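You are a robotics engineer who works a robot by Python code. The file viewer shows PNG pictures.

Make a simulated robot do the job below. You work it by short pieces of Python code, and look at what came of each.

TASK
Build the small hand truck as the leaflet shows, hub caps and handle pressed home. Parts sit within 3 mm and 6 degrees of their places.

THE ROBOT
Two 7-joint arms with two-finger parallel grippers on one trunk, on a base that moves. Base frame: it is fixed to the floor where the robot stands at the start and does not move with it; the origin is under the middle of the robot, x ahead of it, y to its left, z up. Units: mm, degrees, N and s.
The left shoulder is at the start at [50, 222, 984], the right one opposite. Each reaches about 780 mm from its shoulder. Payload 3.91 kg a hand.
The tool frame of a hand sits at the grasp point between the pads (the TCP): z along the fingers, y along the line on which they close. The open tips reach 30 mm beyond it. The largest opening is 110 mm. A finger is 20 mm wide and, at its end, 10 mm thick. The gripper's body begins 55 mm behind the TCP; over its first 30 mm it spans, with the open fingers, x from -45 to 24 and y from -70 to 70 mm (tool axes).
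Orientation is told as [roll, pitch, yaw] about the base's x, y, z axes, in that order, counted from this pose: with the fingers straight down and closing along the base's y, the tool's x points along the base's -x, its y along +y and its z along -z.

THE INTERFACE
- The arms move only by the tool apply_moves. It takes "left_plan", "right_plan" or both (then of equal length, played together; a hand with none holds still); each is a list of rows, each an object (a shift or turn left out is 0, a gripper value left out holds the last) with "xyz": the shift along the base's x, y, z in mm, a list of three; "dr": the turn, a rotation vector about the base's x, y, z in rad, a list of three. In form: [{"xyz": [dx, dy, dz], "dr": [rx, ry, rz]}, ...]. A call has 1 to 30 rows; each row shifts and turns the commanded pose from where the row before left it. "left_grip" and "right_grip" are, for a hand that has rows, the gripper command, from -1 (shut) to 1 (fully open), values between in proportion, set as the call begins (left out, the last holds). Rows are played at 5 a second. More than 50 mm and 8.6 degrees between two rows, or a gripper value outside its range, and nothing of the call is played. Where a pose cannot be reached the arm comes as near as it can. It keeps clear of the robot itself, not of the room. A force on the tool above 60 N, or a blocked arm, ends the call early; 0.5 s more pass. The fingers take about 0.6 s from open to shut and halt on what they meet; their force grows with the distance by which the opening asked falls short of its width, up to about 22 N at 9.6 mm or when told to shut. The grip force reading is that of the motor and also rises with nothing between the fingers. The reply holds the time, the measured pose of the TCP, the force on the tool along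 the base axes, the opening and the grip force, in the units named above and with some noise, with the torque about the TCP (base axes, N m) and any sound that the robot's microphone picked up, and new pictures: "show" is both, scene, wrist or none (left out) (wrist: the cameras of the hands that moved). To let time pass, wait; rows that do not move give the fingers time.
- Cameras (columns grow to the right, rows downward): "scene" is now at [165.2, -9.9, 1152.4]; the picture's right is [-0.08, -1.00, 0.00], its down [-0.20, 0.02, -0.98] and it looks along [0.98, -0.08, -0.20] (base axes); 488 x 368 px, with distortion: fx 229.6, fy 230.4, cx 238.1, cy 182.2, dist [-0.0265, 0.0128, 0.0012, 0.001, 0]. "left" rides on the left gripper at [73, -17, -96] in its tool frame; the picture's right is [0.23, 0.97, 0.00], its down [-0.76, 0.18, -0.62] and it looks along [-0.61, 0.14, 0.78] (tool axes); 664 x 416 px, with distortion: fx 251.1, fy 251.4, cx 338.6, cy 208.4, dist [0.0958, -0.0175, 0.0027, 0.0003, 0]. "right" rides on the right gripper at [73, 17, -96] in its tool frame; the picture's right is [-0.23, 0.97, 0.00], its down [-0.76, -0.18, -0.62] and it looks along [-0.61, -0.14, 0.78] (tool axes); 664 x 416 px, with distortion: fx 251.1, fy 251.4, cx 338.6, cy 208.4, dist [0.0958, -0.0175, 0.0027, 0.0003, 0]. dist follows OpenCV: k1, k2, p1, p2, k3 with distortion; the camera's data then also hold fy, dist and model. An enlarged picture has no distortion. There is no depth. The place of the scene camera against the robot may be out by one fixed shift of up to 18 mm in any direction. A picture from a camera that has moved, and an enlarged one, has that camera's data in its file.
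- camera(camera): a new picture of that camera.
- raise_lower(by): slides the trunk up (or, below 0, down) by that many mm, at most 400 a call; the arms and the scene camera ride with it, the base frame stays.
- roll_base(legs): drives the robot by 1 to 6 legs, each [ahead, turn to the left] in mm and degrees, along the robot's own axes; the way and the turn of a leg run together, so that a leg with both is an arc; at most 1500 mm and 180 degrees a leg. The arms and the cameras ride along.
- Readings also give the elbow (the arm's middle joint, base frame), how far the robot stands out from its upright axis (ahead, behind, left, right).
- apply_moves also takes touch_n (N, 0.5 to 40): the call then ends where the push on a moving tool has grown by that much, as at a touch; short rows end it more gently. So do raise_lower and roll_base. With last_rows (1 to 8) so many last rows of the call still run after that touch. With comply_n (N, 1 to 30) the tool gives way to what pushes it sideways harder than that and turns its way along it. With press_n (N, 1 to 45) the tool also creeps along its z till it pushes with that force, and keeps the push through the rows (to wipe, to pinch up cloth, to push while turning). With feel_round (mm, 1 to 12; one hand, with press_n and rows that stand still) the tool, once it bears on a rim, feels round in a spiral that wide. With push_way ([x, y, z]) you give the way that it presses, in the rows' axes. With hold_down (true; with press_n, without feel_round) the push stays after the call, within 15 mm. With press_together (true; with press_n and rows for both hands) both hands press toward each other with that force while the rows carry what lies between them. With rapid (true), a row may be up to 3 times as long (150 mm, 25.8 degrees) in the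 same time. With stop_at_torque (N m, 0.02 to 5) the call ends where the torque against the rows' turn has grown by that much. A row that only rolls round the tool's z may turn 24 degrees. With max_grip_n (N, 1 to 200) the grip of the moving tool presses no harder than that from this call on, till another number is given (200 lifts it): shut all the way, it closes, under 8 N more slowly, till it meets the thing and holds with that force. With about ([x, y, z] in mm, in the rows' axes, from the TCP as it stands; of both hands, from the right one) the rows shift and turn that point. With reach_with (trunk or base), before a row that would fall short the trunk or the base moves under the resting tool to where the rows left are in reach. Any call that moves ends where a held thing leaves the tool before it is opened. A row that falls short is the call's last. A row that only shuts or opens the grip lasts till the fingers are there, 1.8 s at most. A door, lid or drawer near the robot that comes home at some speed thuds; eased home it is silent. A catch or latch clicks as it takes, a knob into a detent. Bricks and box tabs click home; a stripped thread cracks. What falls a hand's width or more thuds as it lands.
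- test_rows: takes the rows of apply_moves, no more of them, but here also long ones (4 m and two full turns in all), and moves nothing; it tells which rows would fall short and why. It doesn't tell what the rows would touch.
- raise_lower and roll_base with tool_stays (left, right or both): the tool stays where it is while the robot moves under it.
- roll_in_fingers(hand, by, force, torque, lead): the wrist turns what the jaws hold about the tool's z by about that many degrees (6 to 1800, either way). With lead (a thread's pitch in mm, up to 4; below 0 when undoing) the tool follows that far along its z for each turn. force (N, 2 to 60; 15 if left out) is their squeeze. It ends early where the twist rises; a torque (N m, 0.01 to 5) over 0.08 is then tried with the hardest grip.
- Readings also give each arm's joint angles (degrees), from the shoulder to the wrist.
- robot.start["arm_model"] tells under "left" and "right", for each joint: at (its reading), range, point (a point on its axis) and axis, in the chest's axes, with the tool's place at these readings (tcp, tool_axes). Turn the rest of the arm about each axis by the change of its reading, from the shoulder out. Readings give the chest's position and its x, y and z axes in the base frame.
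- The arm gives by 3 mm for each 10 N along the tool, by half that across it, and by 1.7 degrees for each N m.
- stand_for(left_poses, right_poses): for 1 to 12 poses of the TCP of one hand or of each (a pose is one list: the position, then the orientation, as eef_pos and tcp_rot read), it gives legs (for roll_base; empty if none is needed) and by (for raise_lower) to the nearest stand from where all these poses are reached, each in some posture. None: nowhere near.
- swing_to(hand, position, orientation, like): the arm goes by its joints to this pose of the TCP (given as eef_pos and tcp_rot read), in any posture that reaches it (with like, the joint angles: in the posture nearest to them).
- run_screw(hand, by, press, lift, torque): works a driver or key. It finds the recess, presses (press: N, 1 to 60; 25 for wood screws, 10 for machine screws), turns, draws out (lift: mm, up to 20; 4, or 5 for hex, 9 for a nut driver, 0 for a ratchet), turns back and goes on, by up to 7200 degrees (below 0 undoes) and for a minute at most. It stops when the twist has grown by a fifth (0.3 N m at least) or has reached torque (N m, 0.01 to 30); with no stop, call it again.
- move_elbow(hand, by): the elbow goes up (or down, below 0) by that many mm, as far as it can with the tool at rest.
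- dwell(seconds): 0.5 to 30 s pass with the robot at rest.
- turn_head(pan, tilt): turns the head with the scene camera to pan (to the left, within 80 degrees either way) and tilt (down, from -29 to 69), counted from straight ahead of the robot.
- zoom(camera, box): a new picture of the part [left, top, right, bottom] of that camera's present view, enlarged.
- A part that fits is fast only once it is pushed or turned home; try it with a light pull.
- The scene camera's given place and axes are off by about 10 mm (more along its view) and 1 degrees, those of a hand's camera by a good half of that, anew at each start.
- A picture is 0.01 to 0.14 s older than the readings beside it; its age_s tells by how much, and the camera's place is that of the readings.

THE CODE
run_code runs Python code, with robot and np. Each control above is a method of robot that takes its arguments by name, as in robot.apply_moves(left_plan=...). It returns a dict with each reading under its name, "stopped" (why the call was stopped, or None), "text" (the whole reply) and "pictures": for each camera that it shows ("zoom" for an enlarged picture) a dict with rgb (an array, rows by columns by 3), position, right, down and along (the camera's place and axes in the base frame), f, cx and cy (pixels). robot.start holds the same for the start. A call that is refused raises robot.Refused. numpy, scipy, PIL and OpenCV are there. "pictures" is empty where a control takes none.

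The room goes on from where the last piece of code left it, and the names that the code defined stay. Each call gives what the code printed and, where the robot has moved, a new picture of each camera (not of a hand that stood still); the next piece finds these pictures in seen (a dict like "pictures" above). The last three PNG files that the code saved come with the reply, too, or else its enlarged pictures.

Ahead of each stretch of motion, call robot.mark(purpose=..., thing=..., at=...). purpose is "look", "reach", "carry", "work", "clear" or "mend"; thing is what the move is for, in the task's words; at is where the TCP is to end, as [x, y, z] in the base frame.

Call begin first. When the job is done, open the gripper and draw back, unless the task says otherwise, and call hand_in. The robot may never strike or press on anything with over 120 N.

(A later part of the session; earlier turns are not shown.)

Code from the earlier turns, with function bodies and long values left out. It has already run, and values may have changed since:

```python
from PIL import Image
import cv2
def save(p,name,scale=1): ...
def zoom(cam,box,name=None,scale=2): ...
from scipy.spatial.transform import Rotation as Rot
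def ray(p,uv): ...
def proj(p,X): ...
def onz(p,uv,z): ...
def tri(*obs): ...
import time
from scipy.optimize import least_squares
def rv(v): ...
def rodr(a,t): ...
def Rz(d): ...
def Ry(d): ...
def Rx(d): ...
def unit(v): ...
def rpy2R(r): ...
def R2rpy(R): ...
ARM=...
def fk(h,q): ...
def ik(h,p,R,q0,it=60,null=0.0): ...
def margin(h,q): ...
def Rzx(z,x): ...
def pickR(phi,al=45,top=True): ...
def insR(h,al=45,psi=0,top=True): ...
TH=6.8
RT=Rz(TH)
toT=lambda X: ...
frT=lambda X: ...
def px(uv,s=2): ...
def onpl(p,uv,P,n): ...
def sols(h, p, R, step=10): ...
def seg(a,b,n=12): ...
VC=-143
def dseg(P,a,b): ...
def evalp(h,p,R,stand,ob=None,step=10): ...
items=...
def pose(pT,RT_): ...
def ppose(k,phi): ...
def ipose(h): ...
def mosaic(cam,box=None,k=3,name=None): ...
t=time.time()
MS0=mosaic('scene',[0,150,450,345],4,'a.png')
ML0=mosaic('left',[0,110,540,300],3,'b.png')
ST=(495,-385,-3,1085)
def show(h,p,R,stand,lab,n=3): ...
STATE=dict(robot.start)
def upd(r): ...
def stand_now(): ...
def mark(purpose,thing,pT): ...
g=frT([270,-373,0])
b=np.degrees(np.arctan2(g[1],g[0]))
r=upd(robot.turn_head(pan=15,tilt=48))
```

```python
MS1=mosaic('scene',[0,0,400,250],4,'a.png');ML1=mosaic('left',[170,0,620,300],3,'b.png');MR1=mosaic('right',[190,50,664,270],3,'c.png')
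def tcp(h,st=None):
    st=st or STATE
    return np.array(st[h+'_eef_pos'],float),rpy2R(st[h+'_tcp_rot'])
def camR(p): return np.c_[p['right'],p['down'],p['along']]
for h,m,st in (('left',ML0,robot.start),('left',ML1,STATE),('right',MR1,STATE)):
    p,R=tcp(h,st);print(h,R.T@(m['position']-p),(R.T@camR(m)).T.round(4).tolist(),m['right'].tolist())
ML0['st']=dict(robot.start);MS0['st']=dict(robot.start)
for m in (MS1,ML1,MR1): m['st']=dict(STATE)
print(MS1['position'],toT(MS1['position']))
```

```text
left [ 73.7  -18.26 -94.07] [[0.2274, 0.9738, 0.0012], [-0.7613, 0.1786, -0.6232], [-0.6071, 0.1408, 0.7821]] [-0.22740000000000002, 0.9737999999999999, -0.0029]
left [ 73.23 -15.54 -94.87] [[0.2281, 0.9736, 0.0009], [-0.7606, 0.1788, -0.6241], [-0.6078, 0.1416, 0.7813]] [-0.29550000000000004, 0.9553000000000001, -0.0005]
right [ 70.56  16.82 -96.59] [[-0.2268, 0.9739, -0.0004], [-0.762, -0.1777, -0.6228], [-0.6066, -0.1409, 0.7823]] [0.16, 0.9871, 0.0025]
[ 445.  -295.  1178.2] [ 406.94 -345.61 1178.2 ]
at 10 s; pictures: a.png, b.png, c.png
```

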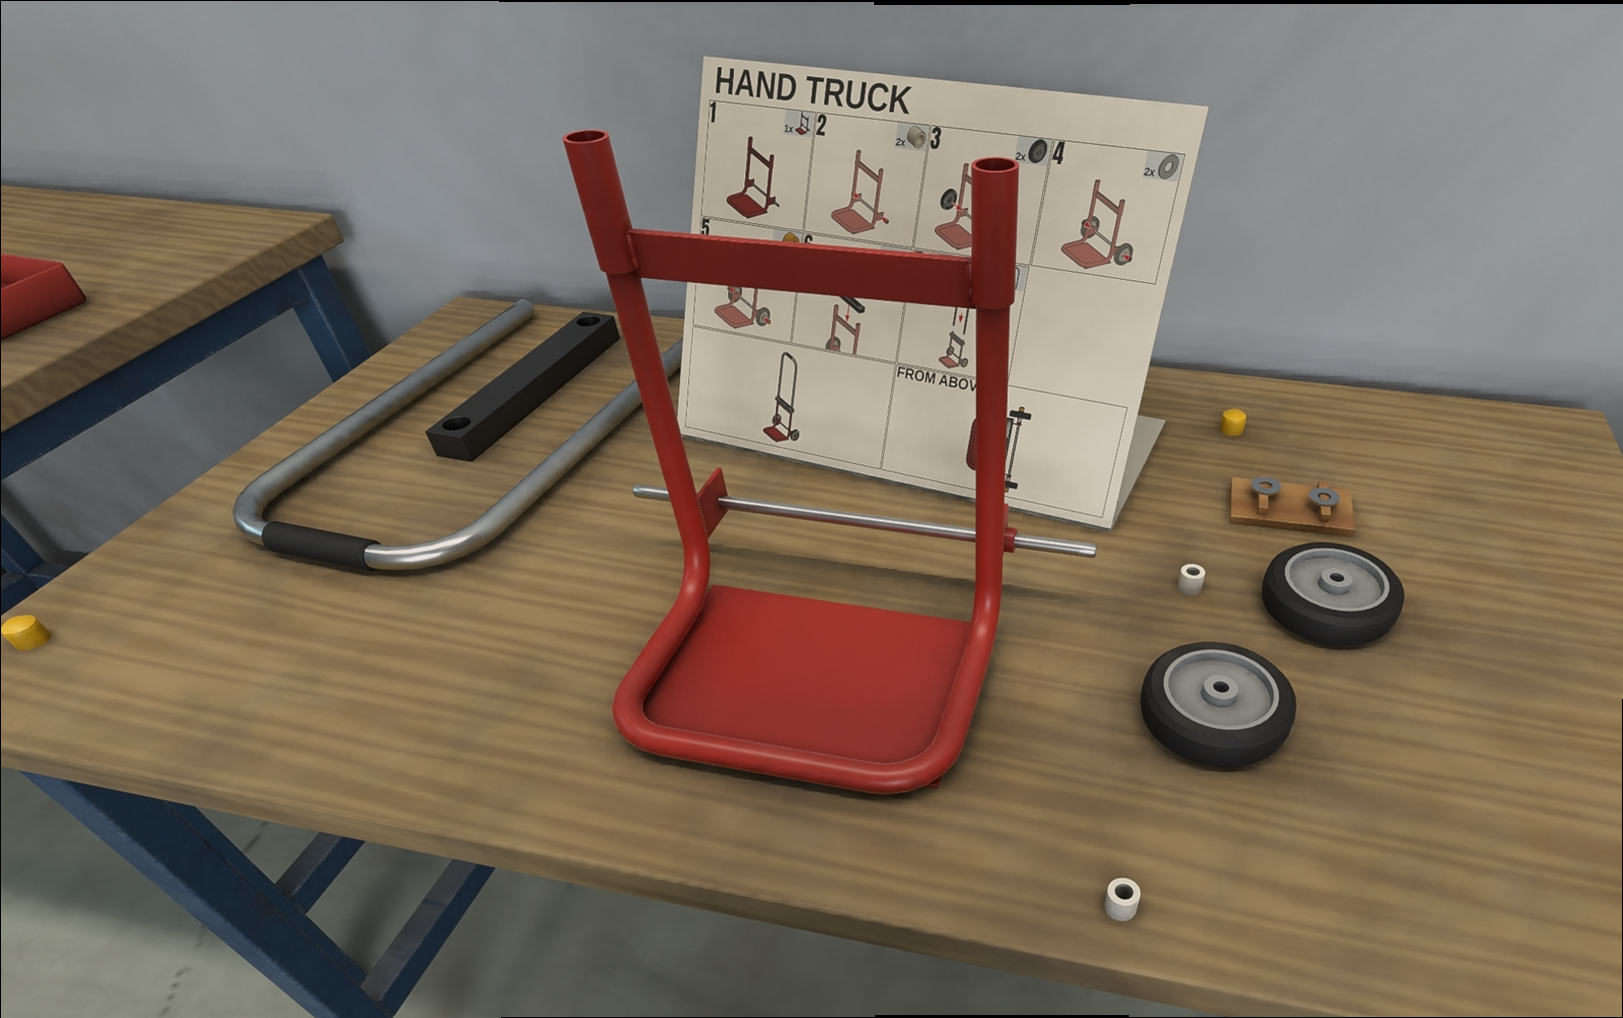

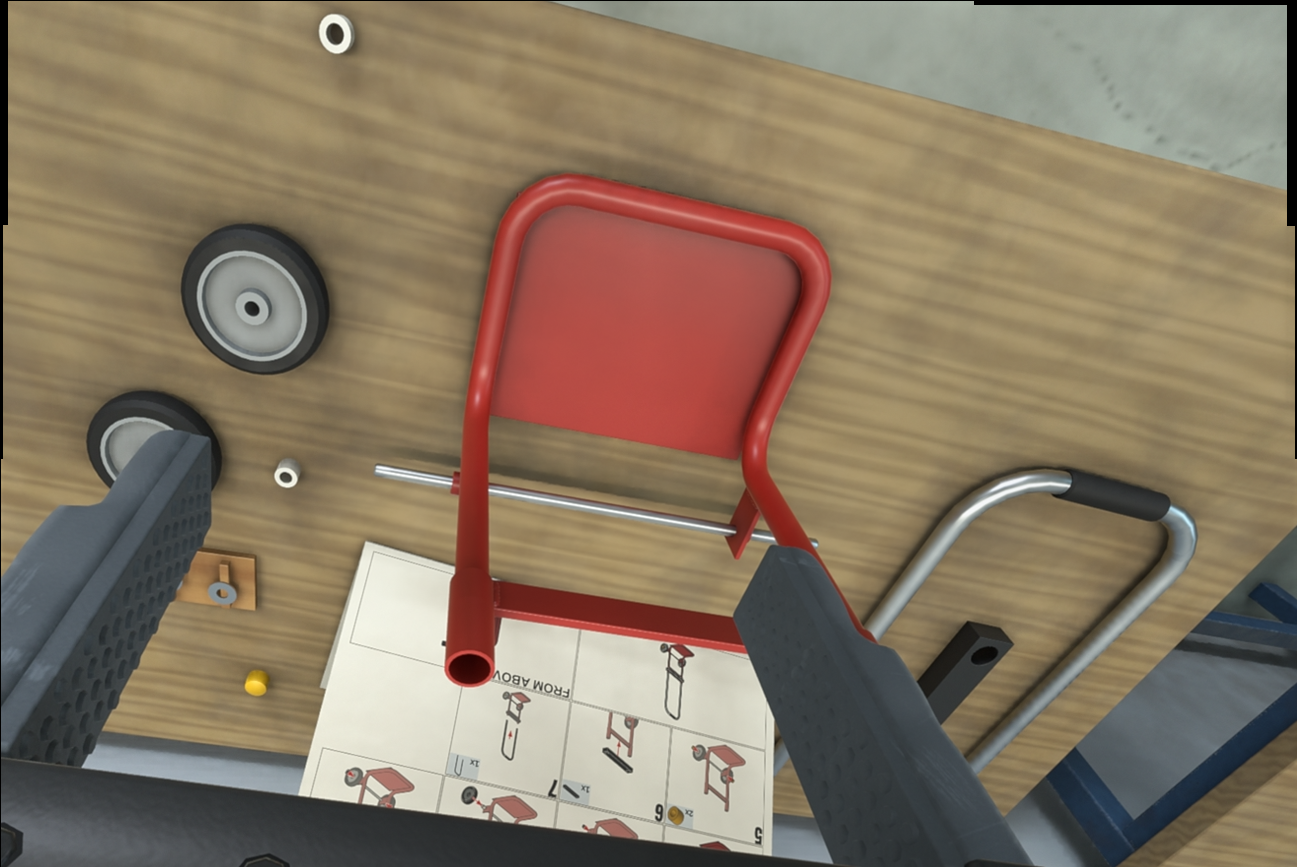

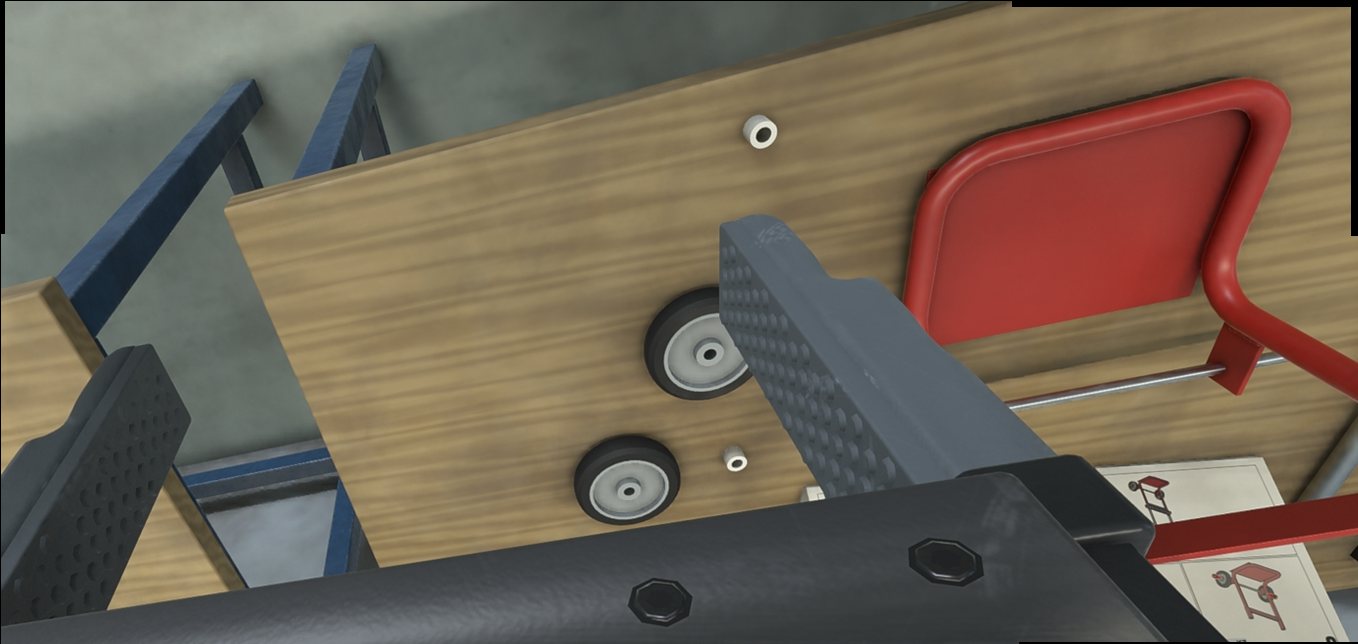

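```python
from scipy.ndimage import map_coordinates,gaussian_filter,gaussian_filter1d
def gray(p):
    if 'g' not in p: p['g']=gaussian_filter(p['rgb'].astype(np.float32).mean(2),0.7)
    return p['g']
def basis(n):
    n=unit(n);a=unit(np.cross(n,[1,0,0]) if abs(n[0])<.9 else np.cross(n,[0,1,0]));return a,np.cross(n,a),n
def raysv(p,uv):
    uv=np.atleast_2d(uv);d=np.c_[(uv[:,0]-p['cx'])/p['f'],(uv[:,1]-p['cy'])/p['f'],np.ones(len(uv))]@camR(p).T
    return d/np.linalg.norm(d,axis=1)[:,None]
def circ(p,C,r,pol,n=(0,0,1),win=2.0,ang=None,fixr=False,img=None,its=3):
    # pol>0: brighter outward. World frame. Fits a circle in the given plane.
    a,b,n=basis(n);C=np.array(C,float);g=gray(p) if img is None else img
    th=np.radians(np.arange(0,360,6)) if ang is None else np.radians(ang)
    D=np.outer(np.cos(th),a)+np.outer(np.sin(th),b)
    for it in range(its):
        w=win if it==0 else max(win*.6,.8);s=np.linspace(-w,w,41)
        X=C+D[:,None]*(r+s)[None,:,None];uv=proj(p,X.reshape(-1,3))
        v=map_coordinates(g,[uv[:,1],uv[:,0]],order=1).reshape(len(th),-1)
        dv=gaussian_filter1d(v,1.5,axis=1,order=1,mode='nearest');dv=dv*pol if pol else abs(dv)
        k=dv.argmax(1);st=dv.max(1);rr=r+s[k]
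        ok=(k>0)&(k<40)&(st>.3*np.median(st))
        P=np.c_[np.cos(th),np.sin(th)]*rr[:,None];P=P[ok]
        if len(P)<6: return C,r,9,np.zeros((0,2))
        fn=lambda x:np.hypot(*(P-x[:2]).T)-(r if fixr else x[2])
        o=least_squares(fn,[0,0,r],loss='cauchy',f_scale=.2)
        E=C+np.outer(P[:,0],a)+np.outer(P[:,1],b)
        C=C+o.x[0]*a+o.x[1]*b;r=r if fixr else o.x[2]
    return C,r,np.median(abs(o.fun)),proj(p,E)
def crop(p,uv,half=30,size=240,pts=None,lab=None):
    s=size/(2*half);M=np.array([[s,0,size/2-s*uv[0]],[0,s,size/2-s*uv[1]]])
    im=cv2.warpAffine(p['rgb'],M,(size,size),flags=cv2.INTER_CUBIC)
    if pts is not None:
        for q in np.atleast_2d(pts):
            x,y=M@[q[0],q[1],1];cv2.circle(im,(int(round(x*8)),int(round(y*8))),8,(0,255,0),-1,cv2.LINE_AA,3)
    if lab: cv2.putText(im,lab,(3,14),0,.45,(0,255,255),1)
    return im
def sheet(ims,name,nc=6):
    ims=list(ims)
    nc=min(nc,len(ims))
    while len(ims)%nc: ims.append(np.zeros_like(ims[0]))
    Image.fromarray(np.vstack([np.hstack(ims[i:i+nc]) for i in range(0,len(ims),nc)])).save(name)
V={'S0':MS0,'L0':ML0,'S1':MS1,'L1':ML1,'R1':MR1}
for v in V.values(): v['nom']=(v['position'].copy(),Rot.from_matrix(camR(v)).as_matrix(),v['f'])
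OBS={}
KIND={'sp':(777,4.6,1),'wh':(788,4.6,1),'wa':(777,12,0),'so':(1048,12.5,0)}
def addc(vn,d):
    ims=[]
    for k,uv in d.items():
        z,r,pol=KIND[k[:2]];p=V[vn];img=None
        if k[:2]=='wa': img=gaussian_filter(p['rgb'][...,0].astype(float)-p['rgb'][...,2],.7);pol=1
        C,r,e,E=circ(p,onz(p,uv,z),r,pol,img=img);c=proj(p,C);OBS[vn,k]=(c,.5)
        ims.append(crop(p,c,max(12,1.2*np.ptp(E[:,0])),pts=np.vstack([E,c]),lab='%s %s r%.2f e%.2f'%(vn,k,r,e)))
    return ims
ims=addc('S0',{'sp1':(1295,501),'sp2':(1162,334),'wh1':(1246,380),'wh2':(1254,316)})
ims+=addc('L0',{'sp1':(273,174),'wh1':(291,360)})
ims+=addc('S1',{'sp1':(1123,892),'sp2':(1193,571),'wh1':(1221,687),'wh2':(1337,578)})
ims+=addc('L1',{'sp1':(335,34),'sp2':(286,477),'wh1':(252,309)})
ims+=addc('R1',{'sp1':(763,134),'sp2':(737,463),'wh1':(710,354),'wh2':(629,491)})
sheet(ims,'a.png')
F={'L1':[(209,438),(211,523),(774,546),(734,617)],'R1':[(720,226),(720,314),(151,345),(191,419)]}
sheet([crop(V[k],uv,20,320,pts=[uv],lab=k+str(uv)) for k in F for uv in F[k]],'b.png',4)
```

```text
at 10 s; pictures: a.png, b.png
```

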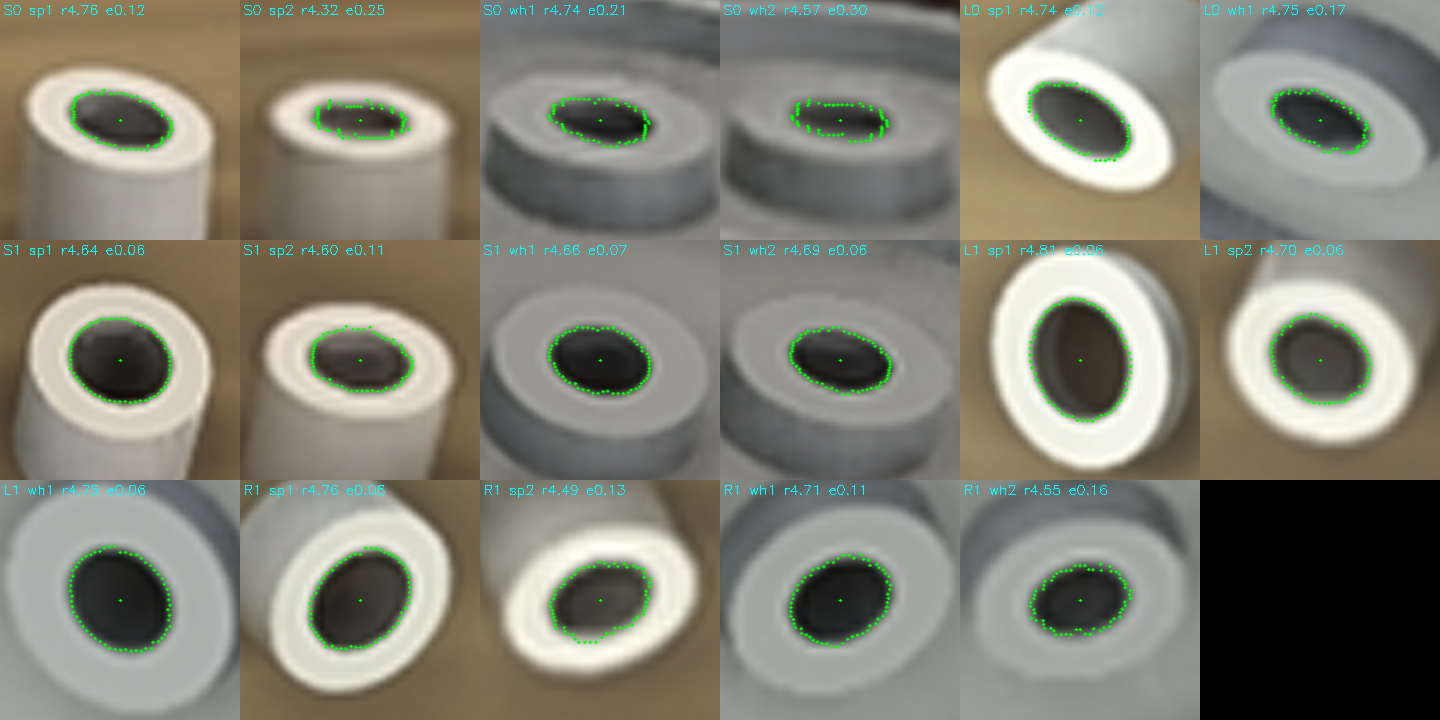

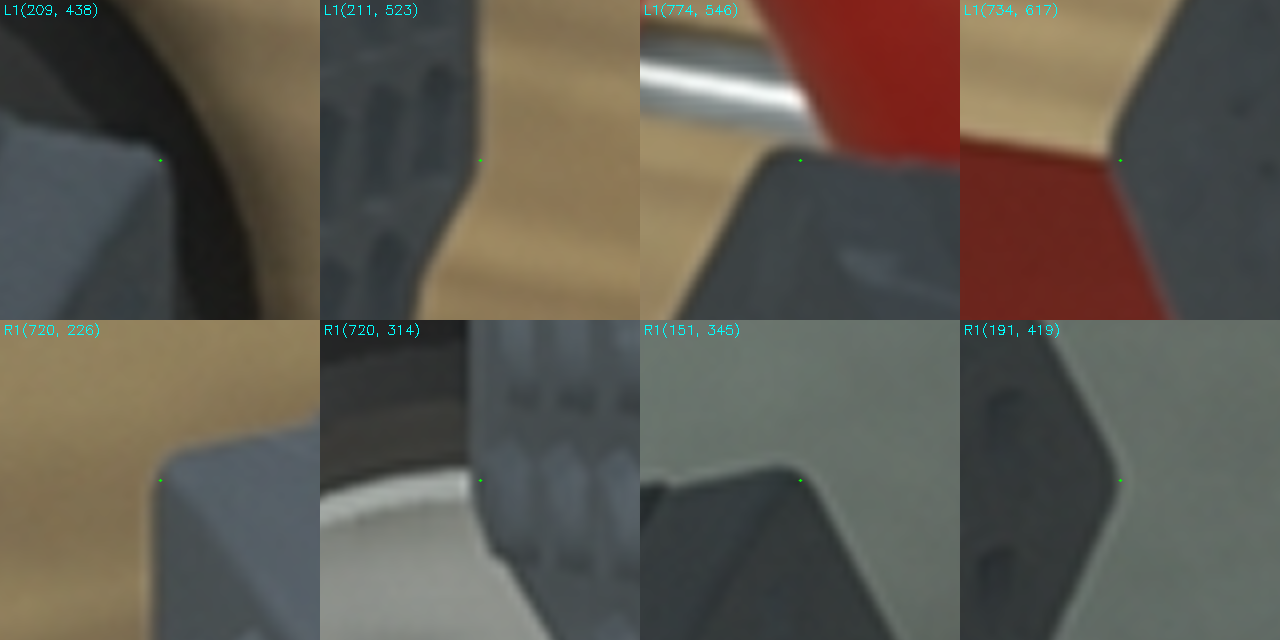

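```python
from scipy.sparse import lil_matrix
MNT={'left':(np.array([73.,-17,-96]),Rot.from_matrix(np.array([[0.2274,0.9738,0.0],[-0.7615,0.178,-0.6232],[-0.607,0.1412,0.782]]).T).as_matrix()),
     'right':(np.array([73.,17,-96]),Rot.from_matrix(np.array([[-0.2274,0.9738,0.0],[-0.7615,-0.178,-0.6232],[-0.607,-0.1412,0.782]]).T).as_matrix())}
TOBS=[('L1','left',(10,-55,30),(210.6,437)),('L1','left',(-10,-55,30),(210.8,524)),('L1','left',(10,55,30),(770,544.2)),('L1','left',(-10,55,30),(732,615.5)),
('R1','right',(10,55,30),(719.3,223.5)),('R1','right',(-10,55,30),(718.8,316.5)),('R1','right',(10,-55,30),(150.6,343)),('R1','right',(-10,-55,30),(191.2,419))]
man={'S0':{'tipL':(735,356),'tipR':(1110,323),'soL':(797,85),'soR':(1056,76),'waL':(1162,285),'waR':(1202,284),'barN':(494,359),'barF':(563,280),'lfBL':(695,337),'tFR':(1790,490),'capA':(70,604),'capB':(1106,256)},
'S1':{'tipL':(634,490),'tipR':(1095,551),'soL':(586,136),'soR':(995,164),'waL':(1266,486),'waR':(1324,497),'barN':(455,424),'barF':(588,321),'lfTL':(703,57),'lfTR':(1208,107),'lfBR':(1111,527),'capA':(20,624),'capB':(1234,414)},
'L1':{'tipR':(376,470),'soR':(469,668),'waL':(222,593),'barN':(984,655),'lfBR':(366,542),'capB':(255,687)},
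'L0':{'capA':(1385,339)},'R1':{'tFR':(225,209)}}
for vn,d in man.items():
    for k,uv in d.items(): OBS[vn,k]=(np.array(uv,float),2.5 if k[:3]=='cap' else 1.2)
CAL={c:np.zeros(10) for c in ('left','right','scene')};VN={};PT={};ZT=760.
def vpose(v,cal,vn):
    if v['cam']=='scene':
        p,R,f=v['nom'];return p+R@cal[:3]+cal[7:10]+vn[:3],rv(vn[3:]/1e3)@R@rv(cal[3:6]/1e3),f*(1+cal[6]/1e3)
    p,R=tcp(v['cam'],v['st']);R=rv(vn[3:]/1e3)@R;m=MNT[v['cam']]
    return p+vn[:3]+R@(m[0]+cal[:3]),R@m[1]@rv(cal[3:6]/1e3),v['nom'][2]*(1+cal[6]/1e3)
def apply_cal(v,vn=np.zeros(6)):
    p,R,f=vpose(v,CAL[v['cam']],vn);v['position']=p;v['right'],v['down'],v['along']=R.T;v['f']=f
def BA(verbose=True):
    global ZT
    cams=list(CAL);vs=list(V)
    cnt={}
    for (vn,k) in OBS: cnt[k]=cnt.get(k,0)+1
    ks=[k for k in cnt if cnt[k]>1]
    for k in ks:
        if k not in PT: PT[k]=tri(*[(V[vn],o[0]) for (vn,kk),o in OBS.items() if kk==k])[0]
    ki={k:i for i,k in enumerate(ks)};o1=30;o2=o1+6*len(vs)
    x0=np.r_[np.concatenate([CAL[c] for c in cams]),np.concatenate([VN.get(v,np.zeros(6)) for v in vs]),np.concatenate([PT[k] for k in ks]),ZT]
    G={}
    for vn in vs:
        L=[(k,o) for (v,k),o in OBS.items() if v==vn and k in ki]
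        G[vn]=(np.array([ki[k] for k,o in L],int),np.array([o[0] for k,o in L]).reshape(-1,2),np.array([np.eye(2)/o[1] if np.isscalar(o[1]) else o[1] for k,o in L]).reshape(-1,2,2),[k for k,o in L])
    tb=np.array([ki[k] for k in ks if k[0]=='#'],int)
    sc={'left':np.array([4,4,4,9,9,9,3,.01,.01,.01]),'scene':np.array([8,8,14,17,17,17,3,9,9,9])};sc['right']=sc['left']
    def rob(r):
        n=np.linalg.norm(r,axis=1,keepdims=True)+1e-9;return r/n*2*np.sqrt(np.log1p((n/2)**2))
    def fun(x,sp=None,rep=None):
        P=x[o2:-1].reshape(-1,3);out=[];row=0
        for i,vn in enumerate(vs):
            v=V[vn];ci=cams.index(v['cam']);d=x[o1+6*i:o1+6*i+6]
            p,R,f=vpose(v,x[10*ci:10*ci+10],d);idx,uv,Wt,names=G[vn]
            c=(P[idx]-p)@R;e=c[:,:2]/c[:,2:]*f+[v['cx'],v['cy']]-uv
            rr=[rob(np.einsum('nij,nj->ni',Wt,e)).ravel()]
            te=[]
            for t in TOBS:
                if t[0]!=vn: continue
                tp,tR=tcp(t[1],v['st'])
                if t[1]==v['cam']: tp=tp+d[:3];tR=rv(d[3:]/1e3)@tR
                c=(tp+tR@np.array(t[2])-p)@R;ee=c[:2]/c[2]*f+[v['cx'],v['cy']]-t[3];te.append(ee);rr.append(ee/(.5*f/c[2]+.3))
            rr.append(d/(np.array([1.6,1.6,1.6,2,2,2]) if v['cam']=='scene' else np.array([.4,.4,.4,1.2,1.2,1.2])))
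            rr=np.concatenate(rr);out.append(rr)
            if rep is not None: rep[vn]=(names,e,te,np.einsum('nij,nj->ni',Wt,e))
            if sp is not None:
                sp[row:row+len(rr),10*ci:10*ci+10]=1;sp[row:row+len(rr),o1+6*i:o1+6*i+6]=1
                for j,q in enumerate(idx): sp[row+2*j:row+2*j+2,o2+3*q:o2+3*q+3]=1
            row+=len(rr)
        out.append(x[:30]/np.concatenate([sc[c] for c in cams]));out.append((P[tb,2]-x[-1])/.05);out.append([(x[-1]-760)/50])
        if sp is not None:
            for j in range(30): sp[row+j,j]=1
            for j,q in enumerate(tb): sp[row+30+j,o2+3*q+2]=1
            sp[row+30:,len(x)-1]=1
        return np.concatenate(out)
    sp=lil_matrix((len(fun(x0)),len(x0)));fun(x0,sp)
    from scipy.optimize._numdiff import approx_derivative
    import scipy.sparse as ss,scipy.sparse.linalg as sl
    x=x0;lam=1e-6;c0=(fun(x)**2).sum()
    for it in range(25):
        J=approx_derivative(fun,x,method='2-point',abs_step=1e-4,sparsity=sp.tocsr());r=fun(x);H=(J.T@J).tocsc()
        dx=-sl.spsolve(H+1e-8*ss.eye(len(x)),J.T@r)
        for s in (1,.5,.25,.1,.03):
            c1=(fun(x+s*dx)**2).sum()
            if c1<c0: break
        if c1>=c0: break
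        x=x+s*dx;done=c0-c1<.02;c0=c1
        if done: break
    sd=np.sqrt(np.diag(np.linalg.inv(H.toarray())))
    for i,c in enumerate(cams): CAL[c]=x[10*i:10*i+10]
    for i,vn in enumerate(vs): VN[vn]=x[o1+6*i:o1+6*i+6];apply_cal(V[vn],VN[vn])
    for k in ks: PT[k]=x[o2+3*ki[k]:o2+3*ki[k]+3]
    ZT=x[-1];rep={};fun(x,None,rep)
    print('cost',round(c0,1),'dof',len(r)-len(x),'ZT %.2f +- %.2f'%(ZT,sd[-1]))
    if verbose:
        for i,c in enumerate(cams): print(c,CAL[c],'sd',sd[10*i:10*i+7])
        for vn in vs:
            names,e,te,w=rep[vn]
            print(vn,VN[vn],'n',len(e),'med %.2f'%(np.median(np.linalg.norm(w,axis=1)) if len(e) else 0),[(k,x.round(1).tolist()) for k,x in zip(names,e) if k[0]!='#' and np.linalg.norm(x)>1.5],np.round(te,1).tolist())
        for k in ks:
            if k[0] not in '#@': print(k,toT(PT[k]),sd[o2+3*ki[k]:o2+3*ki[k]+3])
BA()
```

```text
cost 28.8 dof 62 ZT 760.00 +- 50.00
left [ 7.3  -1.96 -0.26  8.25 -1.32 14.86 -0.33  0.    0.    0.  ] sd [0.72 0.6  0.79 3.99 2.83 2.28 2.6 ]
right [-2.44  1.32 -5.16 -7.53 -2.   -5.39  0.2   0.    0.    0.  ] sd [0.69 0.64 0.81 3.61 3.25 2.71 2.67]
scene [  2.36   3.15 -17.96   1.77   8.83  15.15  -0.8   -8.05  -2.45  -2.17] sd [5.38 4.11 4.05 4.64 2.74 3.06 2.58]
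S0 [-0.25 -0.03 -0.06 -0.03  0.09 -0.18] n 15 med 0.35 [('capA', [0.1, 1.7])] []
L0 [-0.03 -0.07 -0.05  0.1   0.34 -0.7 ] n 3 med 0.29 [('capA', [-1.7, 2.2])] []
S1 [-0.   -0.04 -0.01  0.21 -0.05 -0.12] n 15 med 0.22 [] []
L1 [ 0.01  0.09  0.06  0.13 -0.21  0.37] n 9 med 0.20 [] [[-0.5, -1.6], [0.3, 2.6], [1.1, -2.6], [-1.1, 1.0]]
R1 [ 0.03 -0.02 -0.01 -0.12 -0.03  0.01] n 5 med 0.26 [] [[0.0, -3.0], [0.1, 2.6], [-1.0, -1.7], [1.1, 2.0]]
sp1 [ 674.59 -380.49  754.94] [1.59 1.34 1.93]
sp2 [ 970.91 -408.02  755.64] [2.27 1.46 2.79]
wh1 [ 835.46 -428.54  767.31] [1.76 1.34 2.28]
wh2 [ 967.59 -510.13  767.42] [2.48 1.46 2.85]
tipL [938.72  21.15 793.72] [3.25 2.51 2.95]
tipR [ 931.96 -334.14  791.7 ] [2.4  1.48 2.8 ]
soL [ 894.39  -45.81 1043.28] [2.7  1.91 2.02]
soR [ 887.98 -265.18 1043.17] [1.71 0.96 1.94]
waL [1098.98 -464.23  756.68] [3.93 1.76 3.88]
waR [1089.63 -510.88  757.45] [5.98 2.03 4.43]
barN [1051.15  255.71  764.4 ] [3.05 3.51 3.49]
barF [1270.32  236.5   765.06] [5.93 4.57 4.5 ]
tFR [ 625.1 -768.7  738.5] [2.23 2.16 3.44]
capA [749.81 422.58 753.95] [3.38 4.22 3.79]
capB [1214.69 -437.24  757.18] [7.97 2.32 5.89]
lfBR [1030.21 -340.98  745.88] [3.81 1.74 4.16]
at 10 s; pictures: none, as the robot has not moved
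```

```python
TOBS=[(a,b,(c[0]*.95,c[1],c[2]),d) for a,b,c,d in TOBS]
ZT=738.
U0,U1,V0,V1=630,1330,-780,480
def topview(v,z=None,res=1.0,box=None):
    u0,u1,v0,v1=box or (U0,U1,V0,V1)
    uu,vv=np.meshgrid(np.arange(u1,u0,-res),np.arange(v1,v0,-res),indexing='ij')
    X=np.stack([uu,vv,np.full(uu.shape,ZT if z is None else z)],-1)@RT.T
    c=(X-v['position'])@camR(v);zc=np.maximum(c[...,2],1)
    mx=(c[...,0]/zc*v['f']+v['cx']).astype(np.float32);my=(c[...,1]/zc*v['f']+v['cy']).astype(np.float32)
    mx[c[...,2]<10]=-100
    return cv2.remap(v['rgb'],mx,my,cv2.INTER_LINEAR),mx,my
def prep(v):
    im,mx,my=topview(v,res=.5);im=cv2.GaussianBlur(im.astype(np.float32),(0,0),.8)[::2,::2];mx=mx[::2,::2];my=my[::2,::2]
    hsv=cv2.cvtColor(im.astype(np.uint8),cv2.COLOR_RGB2HSV)
    m=((hsv[...,0]>=15)&(hsv[...,0]<=25)&(hsv[...,1]>75)&(hsv[...,1]<150)&(hsv[...,2]>70)).astype(np.uint8)
    m=cv2.erode(m,np.ones((15,15),np.uint8))
    g=np.log(im.mean(2)+1);g=gaussian_filter(g,1.0)-gaussian_filter(g,4)
    sc_=np.minimum(np.hypot(np.gradient(mx,axis=0),np.gradient(my,axis=0)),np.hypot(np.gradient(mx,axis=1),np.gradient(my,axis=1)))
    return g.astype(np.float32),m,sc_
def dense(names,tag='#',hw=(16,26),sr=6,step=(45,60),ims=None):
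    for k in [k for k in OBS if k[1].startswith(tag)]: del OBS[k]
    for k in [k for k in PT if k.startswith(tag)]: del PT[k]
    D={n:prep(V[n]) for n in names};cnt={n:0 for n in names};a,b=hw
    for i in range(a+sr+30,U1-U0-a-sr-10,step[0]):
        for j in range(b+sr+10,V1-V0-b-sr-10,step[1]):
            ok=[n for n in names if D[n][1][i-a:i+a+1,j-b:j+b+1].all() and D[n][2][i,j]>.55]
            if len(ok)<2: continue
            ref=max(ok,key=lambda n:D[n][2][i,j]);T=D[ref][0][i-a:i+a+1,j-b:j+b+1];key='%s%d_%d'%(tag,i,j);got=0
            X=frT([U1-i,V1-j,ZT])
            def wt(n,Wm):
                p0=proj(V[n],X);Jm=np.c_[proj(V[n],X-RT[:,0])-p0,proj(V[n],X-RT[:,1])-p0];return Wm@np.linalg.inv(Jm)
            for n in ok:
                if n==ref: continue
                c=cv2.matchTemplate(D[n][0][i-a-sr:i+a+sr+1,j-b-sr:j+b+sr+1],T,cv2.TM_CCOEFF_NORMED)
                y,x=np.unravel_index(c.argmax(),c.shape)
                if c.max()<.8 or min(y,x)<1 or max(y,x)>2*sr-1: continue
                gq=np.array([c[y+1,x]-c[y-1,x],c[y,x+1]-c[y,x-1]])/2;hxy=(c[y+1,x+1]+c[y-1,x-1]-c[y+1,x-1]-c[y-1,x+1])/4
                Hq=-np.array([[c[y+1,x]+c[y-1,x]-2*c[y,x],hxy],[hxy,c[y,x+1]+c[y,x-1]-2*c[y,x]]],float)
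                ev,E=np.linalg.eigh(Hq)
                if ev[0]<.002: continue
                d=np.linalg.solve(Hq,gq)
                if abs(d).max()>2: continue
                d=d+[y-sr,x-sr];sg=np.sqrt((1.005-c.max())/ev/30+.08**2)
                OBS[n,key]=(proj(V[n],frT([U1-i-d[0],V1-j-d[1],ZT])),wt(n,(E/sg).T));got+=1;cnt[n]+=1
            if got: OBS[ref,key]=(proj(V[ref],X),wt(ref,np.diag([1/.08,1/.15])));PT[key]=X;cnt[ref]+=1
    print(cnt)
dense(list(V));BA()
Image.fromarray(topview(V['L1'])[0]).save('a.png')
```

```text
{'S0': 46, 'L0': 34, 'S1': 53, 'L1': 31, 'R1': 22}
cost 104.3 dof 310 ZT 736.89 +- 0.88
left [ 7.3  -1.91 -0.47  9.17 -1.76 15.99  2.2   0.    0.    0.  ] sd [0.5  0.34 0.6  1.22 1.16 1.17 1.4 ]
right [-2.73  1.58 -5.25 -6.01 -3.86 -5.61  1.15  0.    0.    0.  ] sd [0.5  0.38 0.65 1.57 1.58 1.37 1.73]
scene [  4.66   6.09 -17.71   0.59   9.85  16.     1.04  -7.87   0.53   0.31] sd [5.28 3.79 3.35 1.47 1.75 1.5  1.05]
S0 [-0.72  0.23  0.41 -0.43  0.82 -0.37] n 61 med 0.44 [('capA', [0.2, 1.8])] []
L0 [-0.02 -0.12 -0.09  0.83  0.59 -0.38] n 37 med 0.32 [('capA', [-1.5, 2.2])] []
S1 [ 0.47 -0.21 -0.4   0.77 -0.01 -0.15] n 68 med 0.55 [] []
L1 [-0.01  0.12  0.09 -0.56 -0.52 -0.02] n 40 med 0.37 [] [[-0.9, 1.0], [-0.0, 0.7], [0.4, -1.0], [0.3, -0.9]]
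R1 [ 0.06 -0.    0.03 -0.13 -0.03 -0.02] n 27 med 0.26 [] [[0.1, -0.8], [0.3, 0.1], [-0.2, 0.3], [-0.1, 0.2]]
sp1 [ 674.78 -380.73  752.92] [0.79 0.4  0.89]
sp2 [ 971.96 -408.71  753.01] [1.24 0.61 1.04]
wh1 [ 836.13 -429.1   764.88] [0.97 0.51 0.91]
wh2 [ 968.48 -511.01  764.83] [1.42 0.67 1.09]
tipL [939.75  21.08 791.68] [2.56 1.56 1.75]
tipR [ 933.06 -334.62  789.26] [1.83 0.79 1.66]
soL [ 895.32  -45.96 1041.81] [2.   1.24 0.92]
soR [ 889.18 -265.42 1041.56] [1.28 0.62 0.92]
waL [1100.58 -465.29  753.7 ] [2.88 1.03 2.11]
waR [1090.83 -511.91  754.61] [5.29 1.42 3.  ]
barN [1053.02  255.83  762.01] [2.02 1.86 1.52]
barF [1271.78  235.94  762.57] [4.57 2.99 2.17]
tFR [ 625.08 -770.14  735.97] [1.41 1.33 1.68]
capA [751.33 423.71 751.95] [2.35 2.89 2.21]
capB [1216.7  -438.38  753.98] [7.08 1.79 4.48]
lfBR [1031.74 -341.58  743.  ] [3.07 0.99 2.89]
at 10 s; pictures: a.png
```

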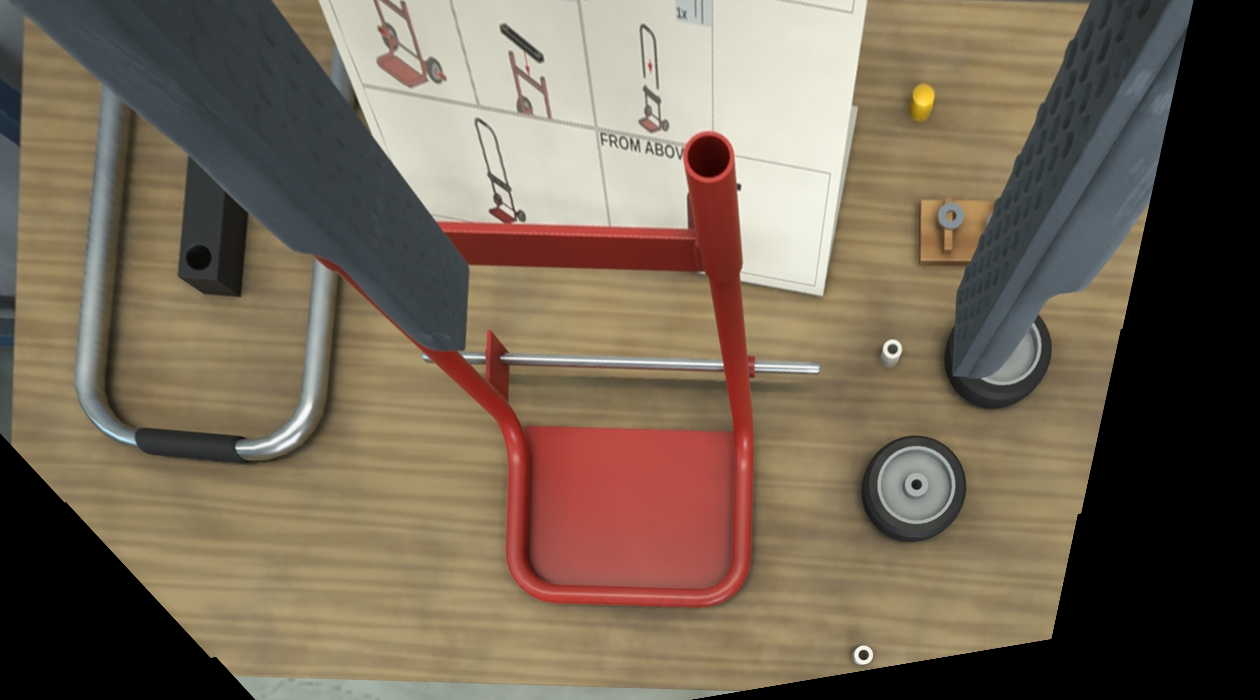

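```python
VC=-156
OB=np.vstack([seg([895,-46,750],[895,-46,1040]),seg([889,-265,750],[889,-265,1040]),seg([889,-265,985],[895,-46,985])]+[seg([1085+k*18,60,745+k*52],[1032+k*18,-342,745+k*52]) for k in range(6)])
items={'sp1':(675,-381,750),'wh1':(836,-429,752),'waL':(1100,-465,760),'cap1':(751,424,750),'sp2':(972,-409,750),'wh2':(968,-511,752),'waR':(1091,-512,760),'cap2':(1217,-438,750)}
print(toT(onpl(MS1,(1208,107),frT([1130,-350,0]),RT[:,0])),toT(onpl(MS1,(703,57),frT([1180,50,0]),RT[:,0])))
for phi in (-15,-30):
    R=pickR(phi);show('left',np.array(items['sp1'])-20*R[:,2],R,stand_now(),('sp1',phi));show('left',np.array(items['sp1'])-20*R[:,2]+[0,0,100],R,stand_now(),('sp1 up',phi))
for stand in [(497,-375,-3,1084),(497,-388,-6,1084),(497,-388,-6,1050),(497,-400,-3,1060),(510,-390,-3,1060)]:
    print(stand)
    for h,k,phis in (('left','waL',(-20,-10,0,10)),('left','wh1',(-60,-45,-30,-15)),('left','cap1',(60,75,90)),('right','cap2',(0,15,30))):
        s=''
        for phi in phis:
            R=pickR(phi);r=evalp(h,np.array(items[k])-20*R[:,2],R,stand,step=10)
            s+=' %4d:%14s'%(phi,'sw%d m%.0f c%.0f'%r[0][1:4] if r else '-')
        print('  ',h,k,s)
    for psi in (0,20):
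        h='left';R=insR(h,45,psi);r=[x for x in evalp(h,np.array([940,55,790])-20*R[:,2],R,stand) if x[4][5]<0]
        print('  ins',h,psi,(r[0][1:3],r[0][4]) if r else None)
```

```text
[1130.   -368.07 1013.16] [1180.     10.04 1017.55]
left ('sp1', -15)
     sw120 m8 c93 [  93.    5. -134.  117. -156.   72.  129.] [ 627. -146. 1087.]
     sw130 m8 c93 [  99.   -1. -139.  117. -153.   69.  137.] [ 623. -176. 1116.]
     sw110 m6 c93 [  87.   11. -127.  117. -158.   76.  120.] [ 624. -119. 1055.]
     sw60 m27 c71 [  45.   23.  -86.  117.    3.  -85. -102.] [533. -54. 886.]
     sw70 m27 c93 [ 54.  23. -95. 117.   7. -85. -93.] [560. -56. 918.]
     sw80 m27 c93 [  63.   22. -104.  117.   11.  -83.  -85.] [583. -64. 952.]
left ('sp1 up', -15)
     sw100 m17 c193 [  91.   19. -110.  127. -146.   84.  106.] [ 620.  -80. 1081.]
     sw110 m17 c193 [  99.   15. -117.  127. -143.   79.  114.] [ 620.  -97. 1121.]
     sw120 m17 c193 [ 107.   11. -123.  127. -141.   73.  121.] [ 616. -118. 1160.]
     sw70 m17 c141 [ 63.  22. -85. 127.  21. -97. -98.] [585. -62. 956.]
     sw80 m17 c181 [ 72.  22. -94. 127.  26. -93. -89.] [601. -62. 996.]
     sw90 m17 c193 [  82.   21. -102.  127.   30.  -89.  -81.] [ 613.  -69. 1038.]
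left ('sp1', -30)
     sw60 m24 c71 [  41.   30.  -81.  120.    7.  -71. -119.] [514. -20. 886.]
     sw70 m24 c93 [  51.   31.  -91.  120.    9.  -70. -110.] [542. -19. 918.]
     sw80 m24 c93 [  61.   30. -101.  120.   11.  -68. -100.] [567. -24. 952.]
left ('sp1 up', -30)
     sw100 m14 c193 [  91.   28. -110.  130. -150.   70.   92.] [ 606.  -37. 1081.]
     sw110 m14 c193 [ 100.   24. -119.  130. -149.   65.  101.] [ 610.  -54. 1122.]
     sw120 m14 c193 [ 108.   19. -126.  130. -149.   60.  110.] [ 608.  -76. 1161.]
     sw40 m14 c36 [  33.   20.  -56.  130.   14.  -91. -139.] [496. -64. 851.]
     sw50 m14 c66 [  41.   25.  -64.  130.   18.  -89. -130.] [522. -44. 881.]
     sw60 m14 c101 [  50.   28.  -72.  130.   21.  -86. -122.] [547. -30. 916.]
(497, -375, -3, 1084)
   left waL   -20:  sw10 m11 c19  -10:  sw20 m12 c22    0:  sw30 m11 c24   10:   sw40 m9 c26
   left wh1   -60:  sw60 m20 c72  -45:  sw50 m18 c43  -30:  sw50 m20 c43  -15:  sw70 m18 c45
   left cap1    60: sw150 m47 c93   75: sw140 m49 c93   90: sw140 m52 c93
   right cap2     0:             -   15:  sw80 m19 c80   30:             -
  ins left 0 ((100, np.float64(27.290904297822706)), array([  61.17,   69.47,  -78.41,   52.05,  134.77,  -87.71, -113.86]))
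  ins left 20 ((80, np.float64(34.905934892824504)), array([  14.05,   69.27,  -16.38,   66.34,  121.06,  -80.09, -120.7 ]))
(497, -388, -6, 1084)
   left waL   -20:  sw10 m12 c20  -10:  sw10 m12 c36    0:  sw20 m13 c34   10:  sw30 m13 c32
   left wh1   -60:  sw60 m16 c72  -45:  sw50 m15 c44  -30:  sw50 m16 c44  -15:  sw50 m17 c43
   left cap1    60: sw160 m47 c93   75: sw150 m48 c93   90: sw140 m51 c93
   right cap2     0:             -   15:             -   30:             -
  ins left 0 ((100, np.float64(25.216839814344382)), array([  53.95,   73.05,  -70.66,   50.32,  134.19,  -89.78, -115.96]))
  ins left 20 ((90, np.float64(33.91877147529357)), array([   5.58,   75.19,  -15.11,   64.48,  130.08,  -77.98, -126.12]))
(497, -388, -6, 1050)
   left waL   -20:   sw10 m11 c4  -10:  sw20 m17 c16    0:  sw20 m13 c25   10:  sw30 m13 c27
   left wh1   -60:  sw60 m12 c46  -45:  sw60 m10 c46  -30:  sw60 m12 c46  -15:  sw70 m12 c49
   left cap1    60: sw-60 m42 c85   75: sw150 m43 c93   90: sw140 m47 c93
   right cap2     0:             -   15:             -   30:             -
  ins left 0 ((100, np.float64(24.109125790723994)), array([  62.5 ,   76.45,  -77.42,   54.46,  135.74,  -90.89, -112.72]))
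  ins left 20 ((90, np.float64(32.57302767950648)), array([   0.65,   78.58,   -8.33,   68.13,  131.43,  -79.07, -122.65]))
(497, -400, -3, 1060)
   left waL   -20:   sw10 m9 c15  -10:  sw20 m15 c26    0:  sw20 m12 c36   10:  sw30 m11 c35
   left wh1   -60:  sw60 m14 c53  -45:  sw60 m12 c54  -30:  sw60 m13 c54  -15:  sw70 m16 c55
   left cap1    60: sw150 m46 c93   75: sw140 m48 c93   90:  sw60 m48 c93
   right cap2     0:             -   15:  sw80 m17 c80   30:             -
  ins left 0 ((100, np.float64(21.670508847196857)), array([  67.33,   69.14,  -82.73,   45.89,  135.38,  -93.33, -115.98]))
  ins left 20 ((90, np.float64(32.408290006328116)), array([  27.64,   75.94,  -35.76,   61.64,  131.59,  -80.56, -125.33]))
(510, -390, -3, 1060)
   left waL   -20:  sw10 m11 c12  -10:  sw20 m15 c19    0:  sw20 m11 c32   10:  sw30 m11 c27
   left wh1   -60:  sw60 m13 c54  -45:  sw50 m12 c24  -30:  sw60 m13 c54  -15:  sw70 m13 c44
   left cap1    60: sw150 m44 c93   75: sw140 m46 c93   90: sw130 m47 c93
   right cap2     0:  sw80 m18 c43   15:  sw80 m25 c80   30:  sw90 m26 c93
  ins left 0 ((100, np.float64(24.903777560033262)), array([  64.03,   73.4 ,  -79.73,   54.46,  135.24,  -90.1 , -113.28]))
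  ins left 20 ((90, np.float64(33.097051011247856)), array([  13.54,   77.26,  -22.19,   67.99,  130.9 ,  -78.42, -123.36]))
at 10 s; pictures: none, as the robot has not moved
```

```python
def T(h):
    p,R=tcp(h);return toT(p),RT.T@R
def brief(r,hs=('left','right')):
    print('t',r.get('time'),'stopped:',r['stopped'],'chest',toT(r['chest position']) if 'chest position' in r else '')
    for h in hs:
        p,R=T(h);print(' ',h,p,'F',toT(r[h+'_force']),'M',toT(r[h+'_torque']),'w',r[h+'_grip_width'],'g',r[h+'_gripper_force'],'q',np.round(r[h+'_joint angles']),'E',toT(r[h+'_elbow']).round())
    known=set(robot.start)|{'pictures'}
    for k in r:
        if k not in known: print('  +',k,r[k])
def swing(h,p,R,like=None):
    kw={} if like is None else {'like':[float(x) for x in like]}
    r=upd(robot.swing_to(hand=h,position=[float(x) for x in frT(p)],orientation=[float(x) for x in R2rpy(RT@R)],**kw));brief(r,[h]);return r
def snap(name,cam,box=None,k=3,file=None):
    m=mosaic(cam,box,k,file);m['st']=dict(STATE);m['nom']=(m['position'].copy(),Rot.from_matrix(camR(m)).as_matrix(),m['f']);apply_cal(m)
    ALL[name]=m;return m
ALL=dict(V)
R=pickR(-25);p=np.array(items['sp1'])-20*R[:,2]+[0,0,85]
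mark('reach','spacer',p)
r=swing('left',p,R,[60,27,-85,127,20,-85,-105])
V['L2']=snap('L2','left',[60,0,620,260],3,'a.png')
```

```text
t 15.5 stopped: None chest [ 268.4  -364.75 1084.4 ]
  left [ 663.12 -373.64  849.  ] F [-0.07 -0.6   0.2 ] M [0.01 0.01 0.  ] w 110.2 g 0.1 q [  61.   28.  -86.  128.   20.  -85. -106.] E [573. -31. 953.]
at 15 s; pictures: scene, left, a.png
```

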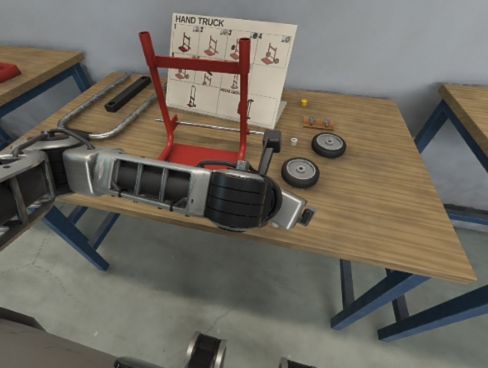

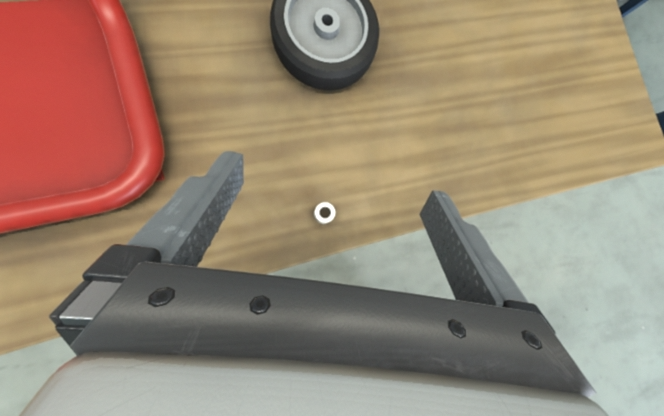

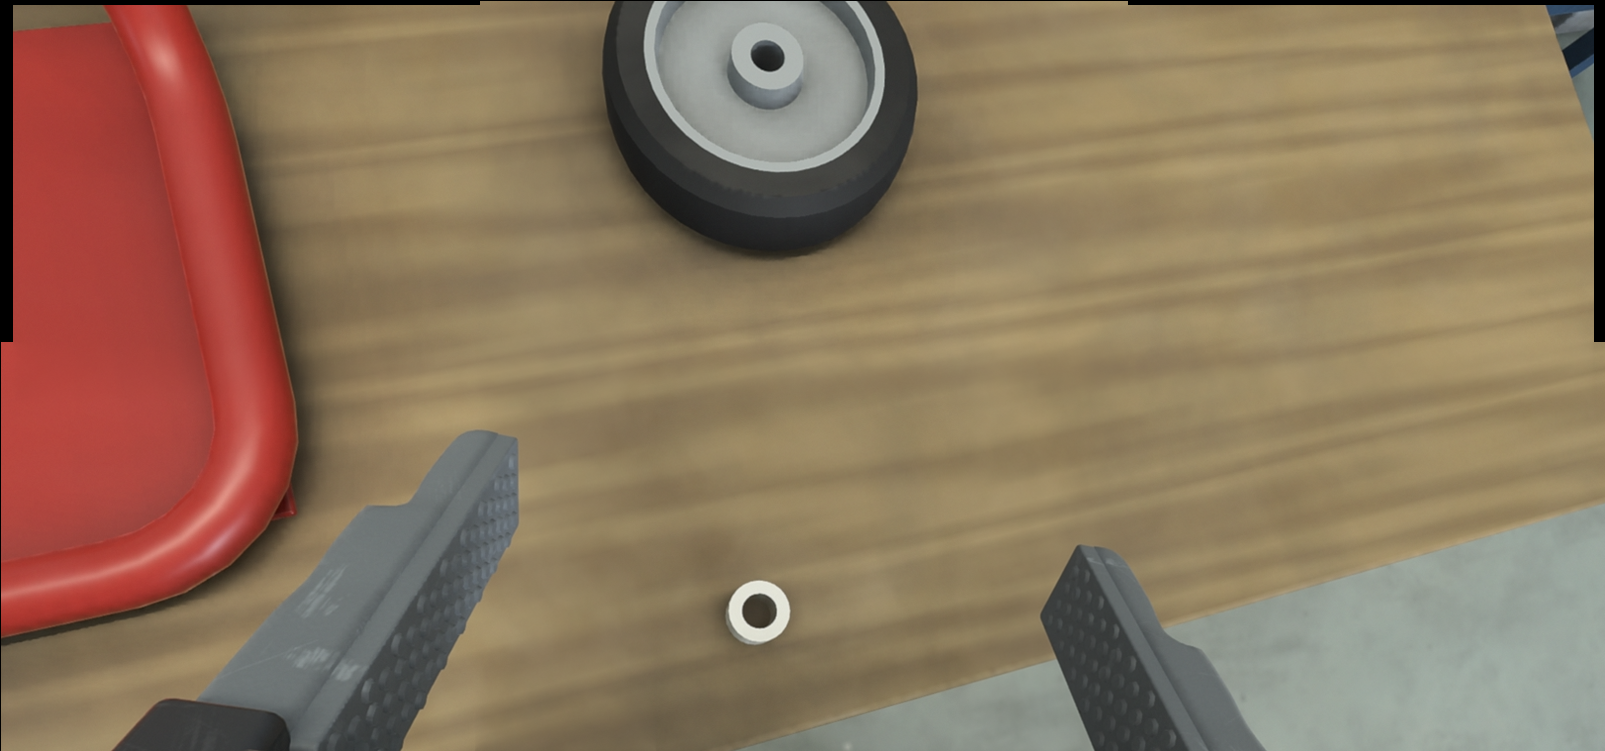

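```python
KIND={'sp':(753,4.7,1),'wh':(765,4.7,1),'wa':(754,12,0),'so':(1041.7,12.5,0)}
def auto(vn,ks):
    return addc(vn,{k:proj(V[vn],PT[k]) for k in ks})
print(proj(V['L2'],PT['sp1']),proj(V['L2'],PT['wh1']))
sheet(auto('L2',['sp1','wh1']),'a.png')
dense(list(V));BA()
```

```text
[762.   609.07] [767.94  54.84]
{'S0': 56, 'L0': 34, 'S1': 58, 'L1': 33, 'R1': 27, 'L2': 14}
cost 135.9 dof 374 ZT 736.97 +- 0.72
left [ 7.12 -1.52 -0.26  9.68 -2.36 15.36  1.64  0.    0.    0.  ] sd [0.43 0.27 0.58 0.87 0.86 1.03 1.11]
right [-2.89  1.74 -5.17 -5.56 -4.39 -5.37  0.28  0.    0.    0.  ] sd [0.48 0.36 0.63 1.39 1.46 1.35 1.4 ]
scene [  5.15   7.12 -17.63   0.47  10.35  16.22   1.11  -7.69   1.66   1.37] sd [5.26 3.77 3.34 1.44 1.65 1.48 0.95]
S0 [-0.84  0.26  0.51 -0.63  0.82 -0.44] n 71 med 0.45 [('capA', [0.2, 1.8])] []
L0 [ 0.08  0.02 -0.04  1.69  0.49 -1.03] n 37 med 0.38 [('capA', [-1.4, 2.2])] []
S1 [ 0.6  -0.2  -0.47  0.92  0.23 -0.2 ] n 73 med 0.56 [] []
L1 [-0.09  0.13  0.15  0.32 -0.5  -0.64] n 42 med 0.39 [] [[-2.7, 0.5], [-1.7, 0.4], [-0.3, -0.9], [-0.4, -0.7]]
R1 [ 0.06  0.22  0.02 -0.03 -0.02 -0.03] n 32 med 0.28 [] [[-0.6, -0.8], [-0.2, 0.1], [-0.7, 0.5], [-0.6, 0.3]]
L2 [-0.   -0.36 -0.08  0.11 -0.2   2.06] n 16 med 0.25 [] []
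sp1 [ 674.55 -380.37  753.  ] [0.41 0.28 0.75]
sp2 [ 971.61 -408.55  753.12] [0.84 0.47 0.92]
wh1 [ 835.87 -428.88  764.97] [0.57 0.37 0.77]
wh2 [ 968.09 -510.85  764.93] [1.08 0.54 0.98]
tipL [939.75  21.23 791.69] [2.46 1.48 1.69]
tipR [ 932.8  -334.46  789.34] [1.64 0.69 1.59]
soL [ 895.36  -45.75 1041.85] [1.9  1.17 0.87]
soR [ 888.98 -265.23 1041.64] [1.13 0.54 0.87]
waL [1100.21 -465.21  753.76] [2.68 0.93 2.05]
waR [1090.5  -511.85  754.64] [5.18 1.34 2.96]
barN [1053.    255.86  762.06] [1.86 1.72 1.45]
barF [1271.81  235.85  762.53] [4.49 2.87 2.14]
tFR [ 624.62 -769.85  736.06] [1.17 1.27 1.6 ]
capA [751.48 423.92 752.01] [2.27 2.81 2.15]
capB [1216.34 -438.37  754.  ] [6.98 1.71 4.46]
lfBR [1031.42 -341.49  743.08] [2.92 0.9  2.85]
at 15 s; pictures: a.png
```

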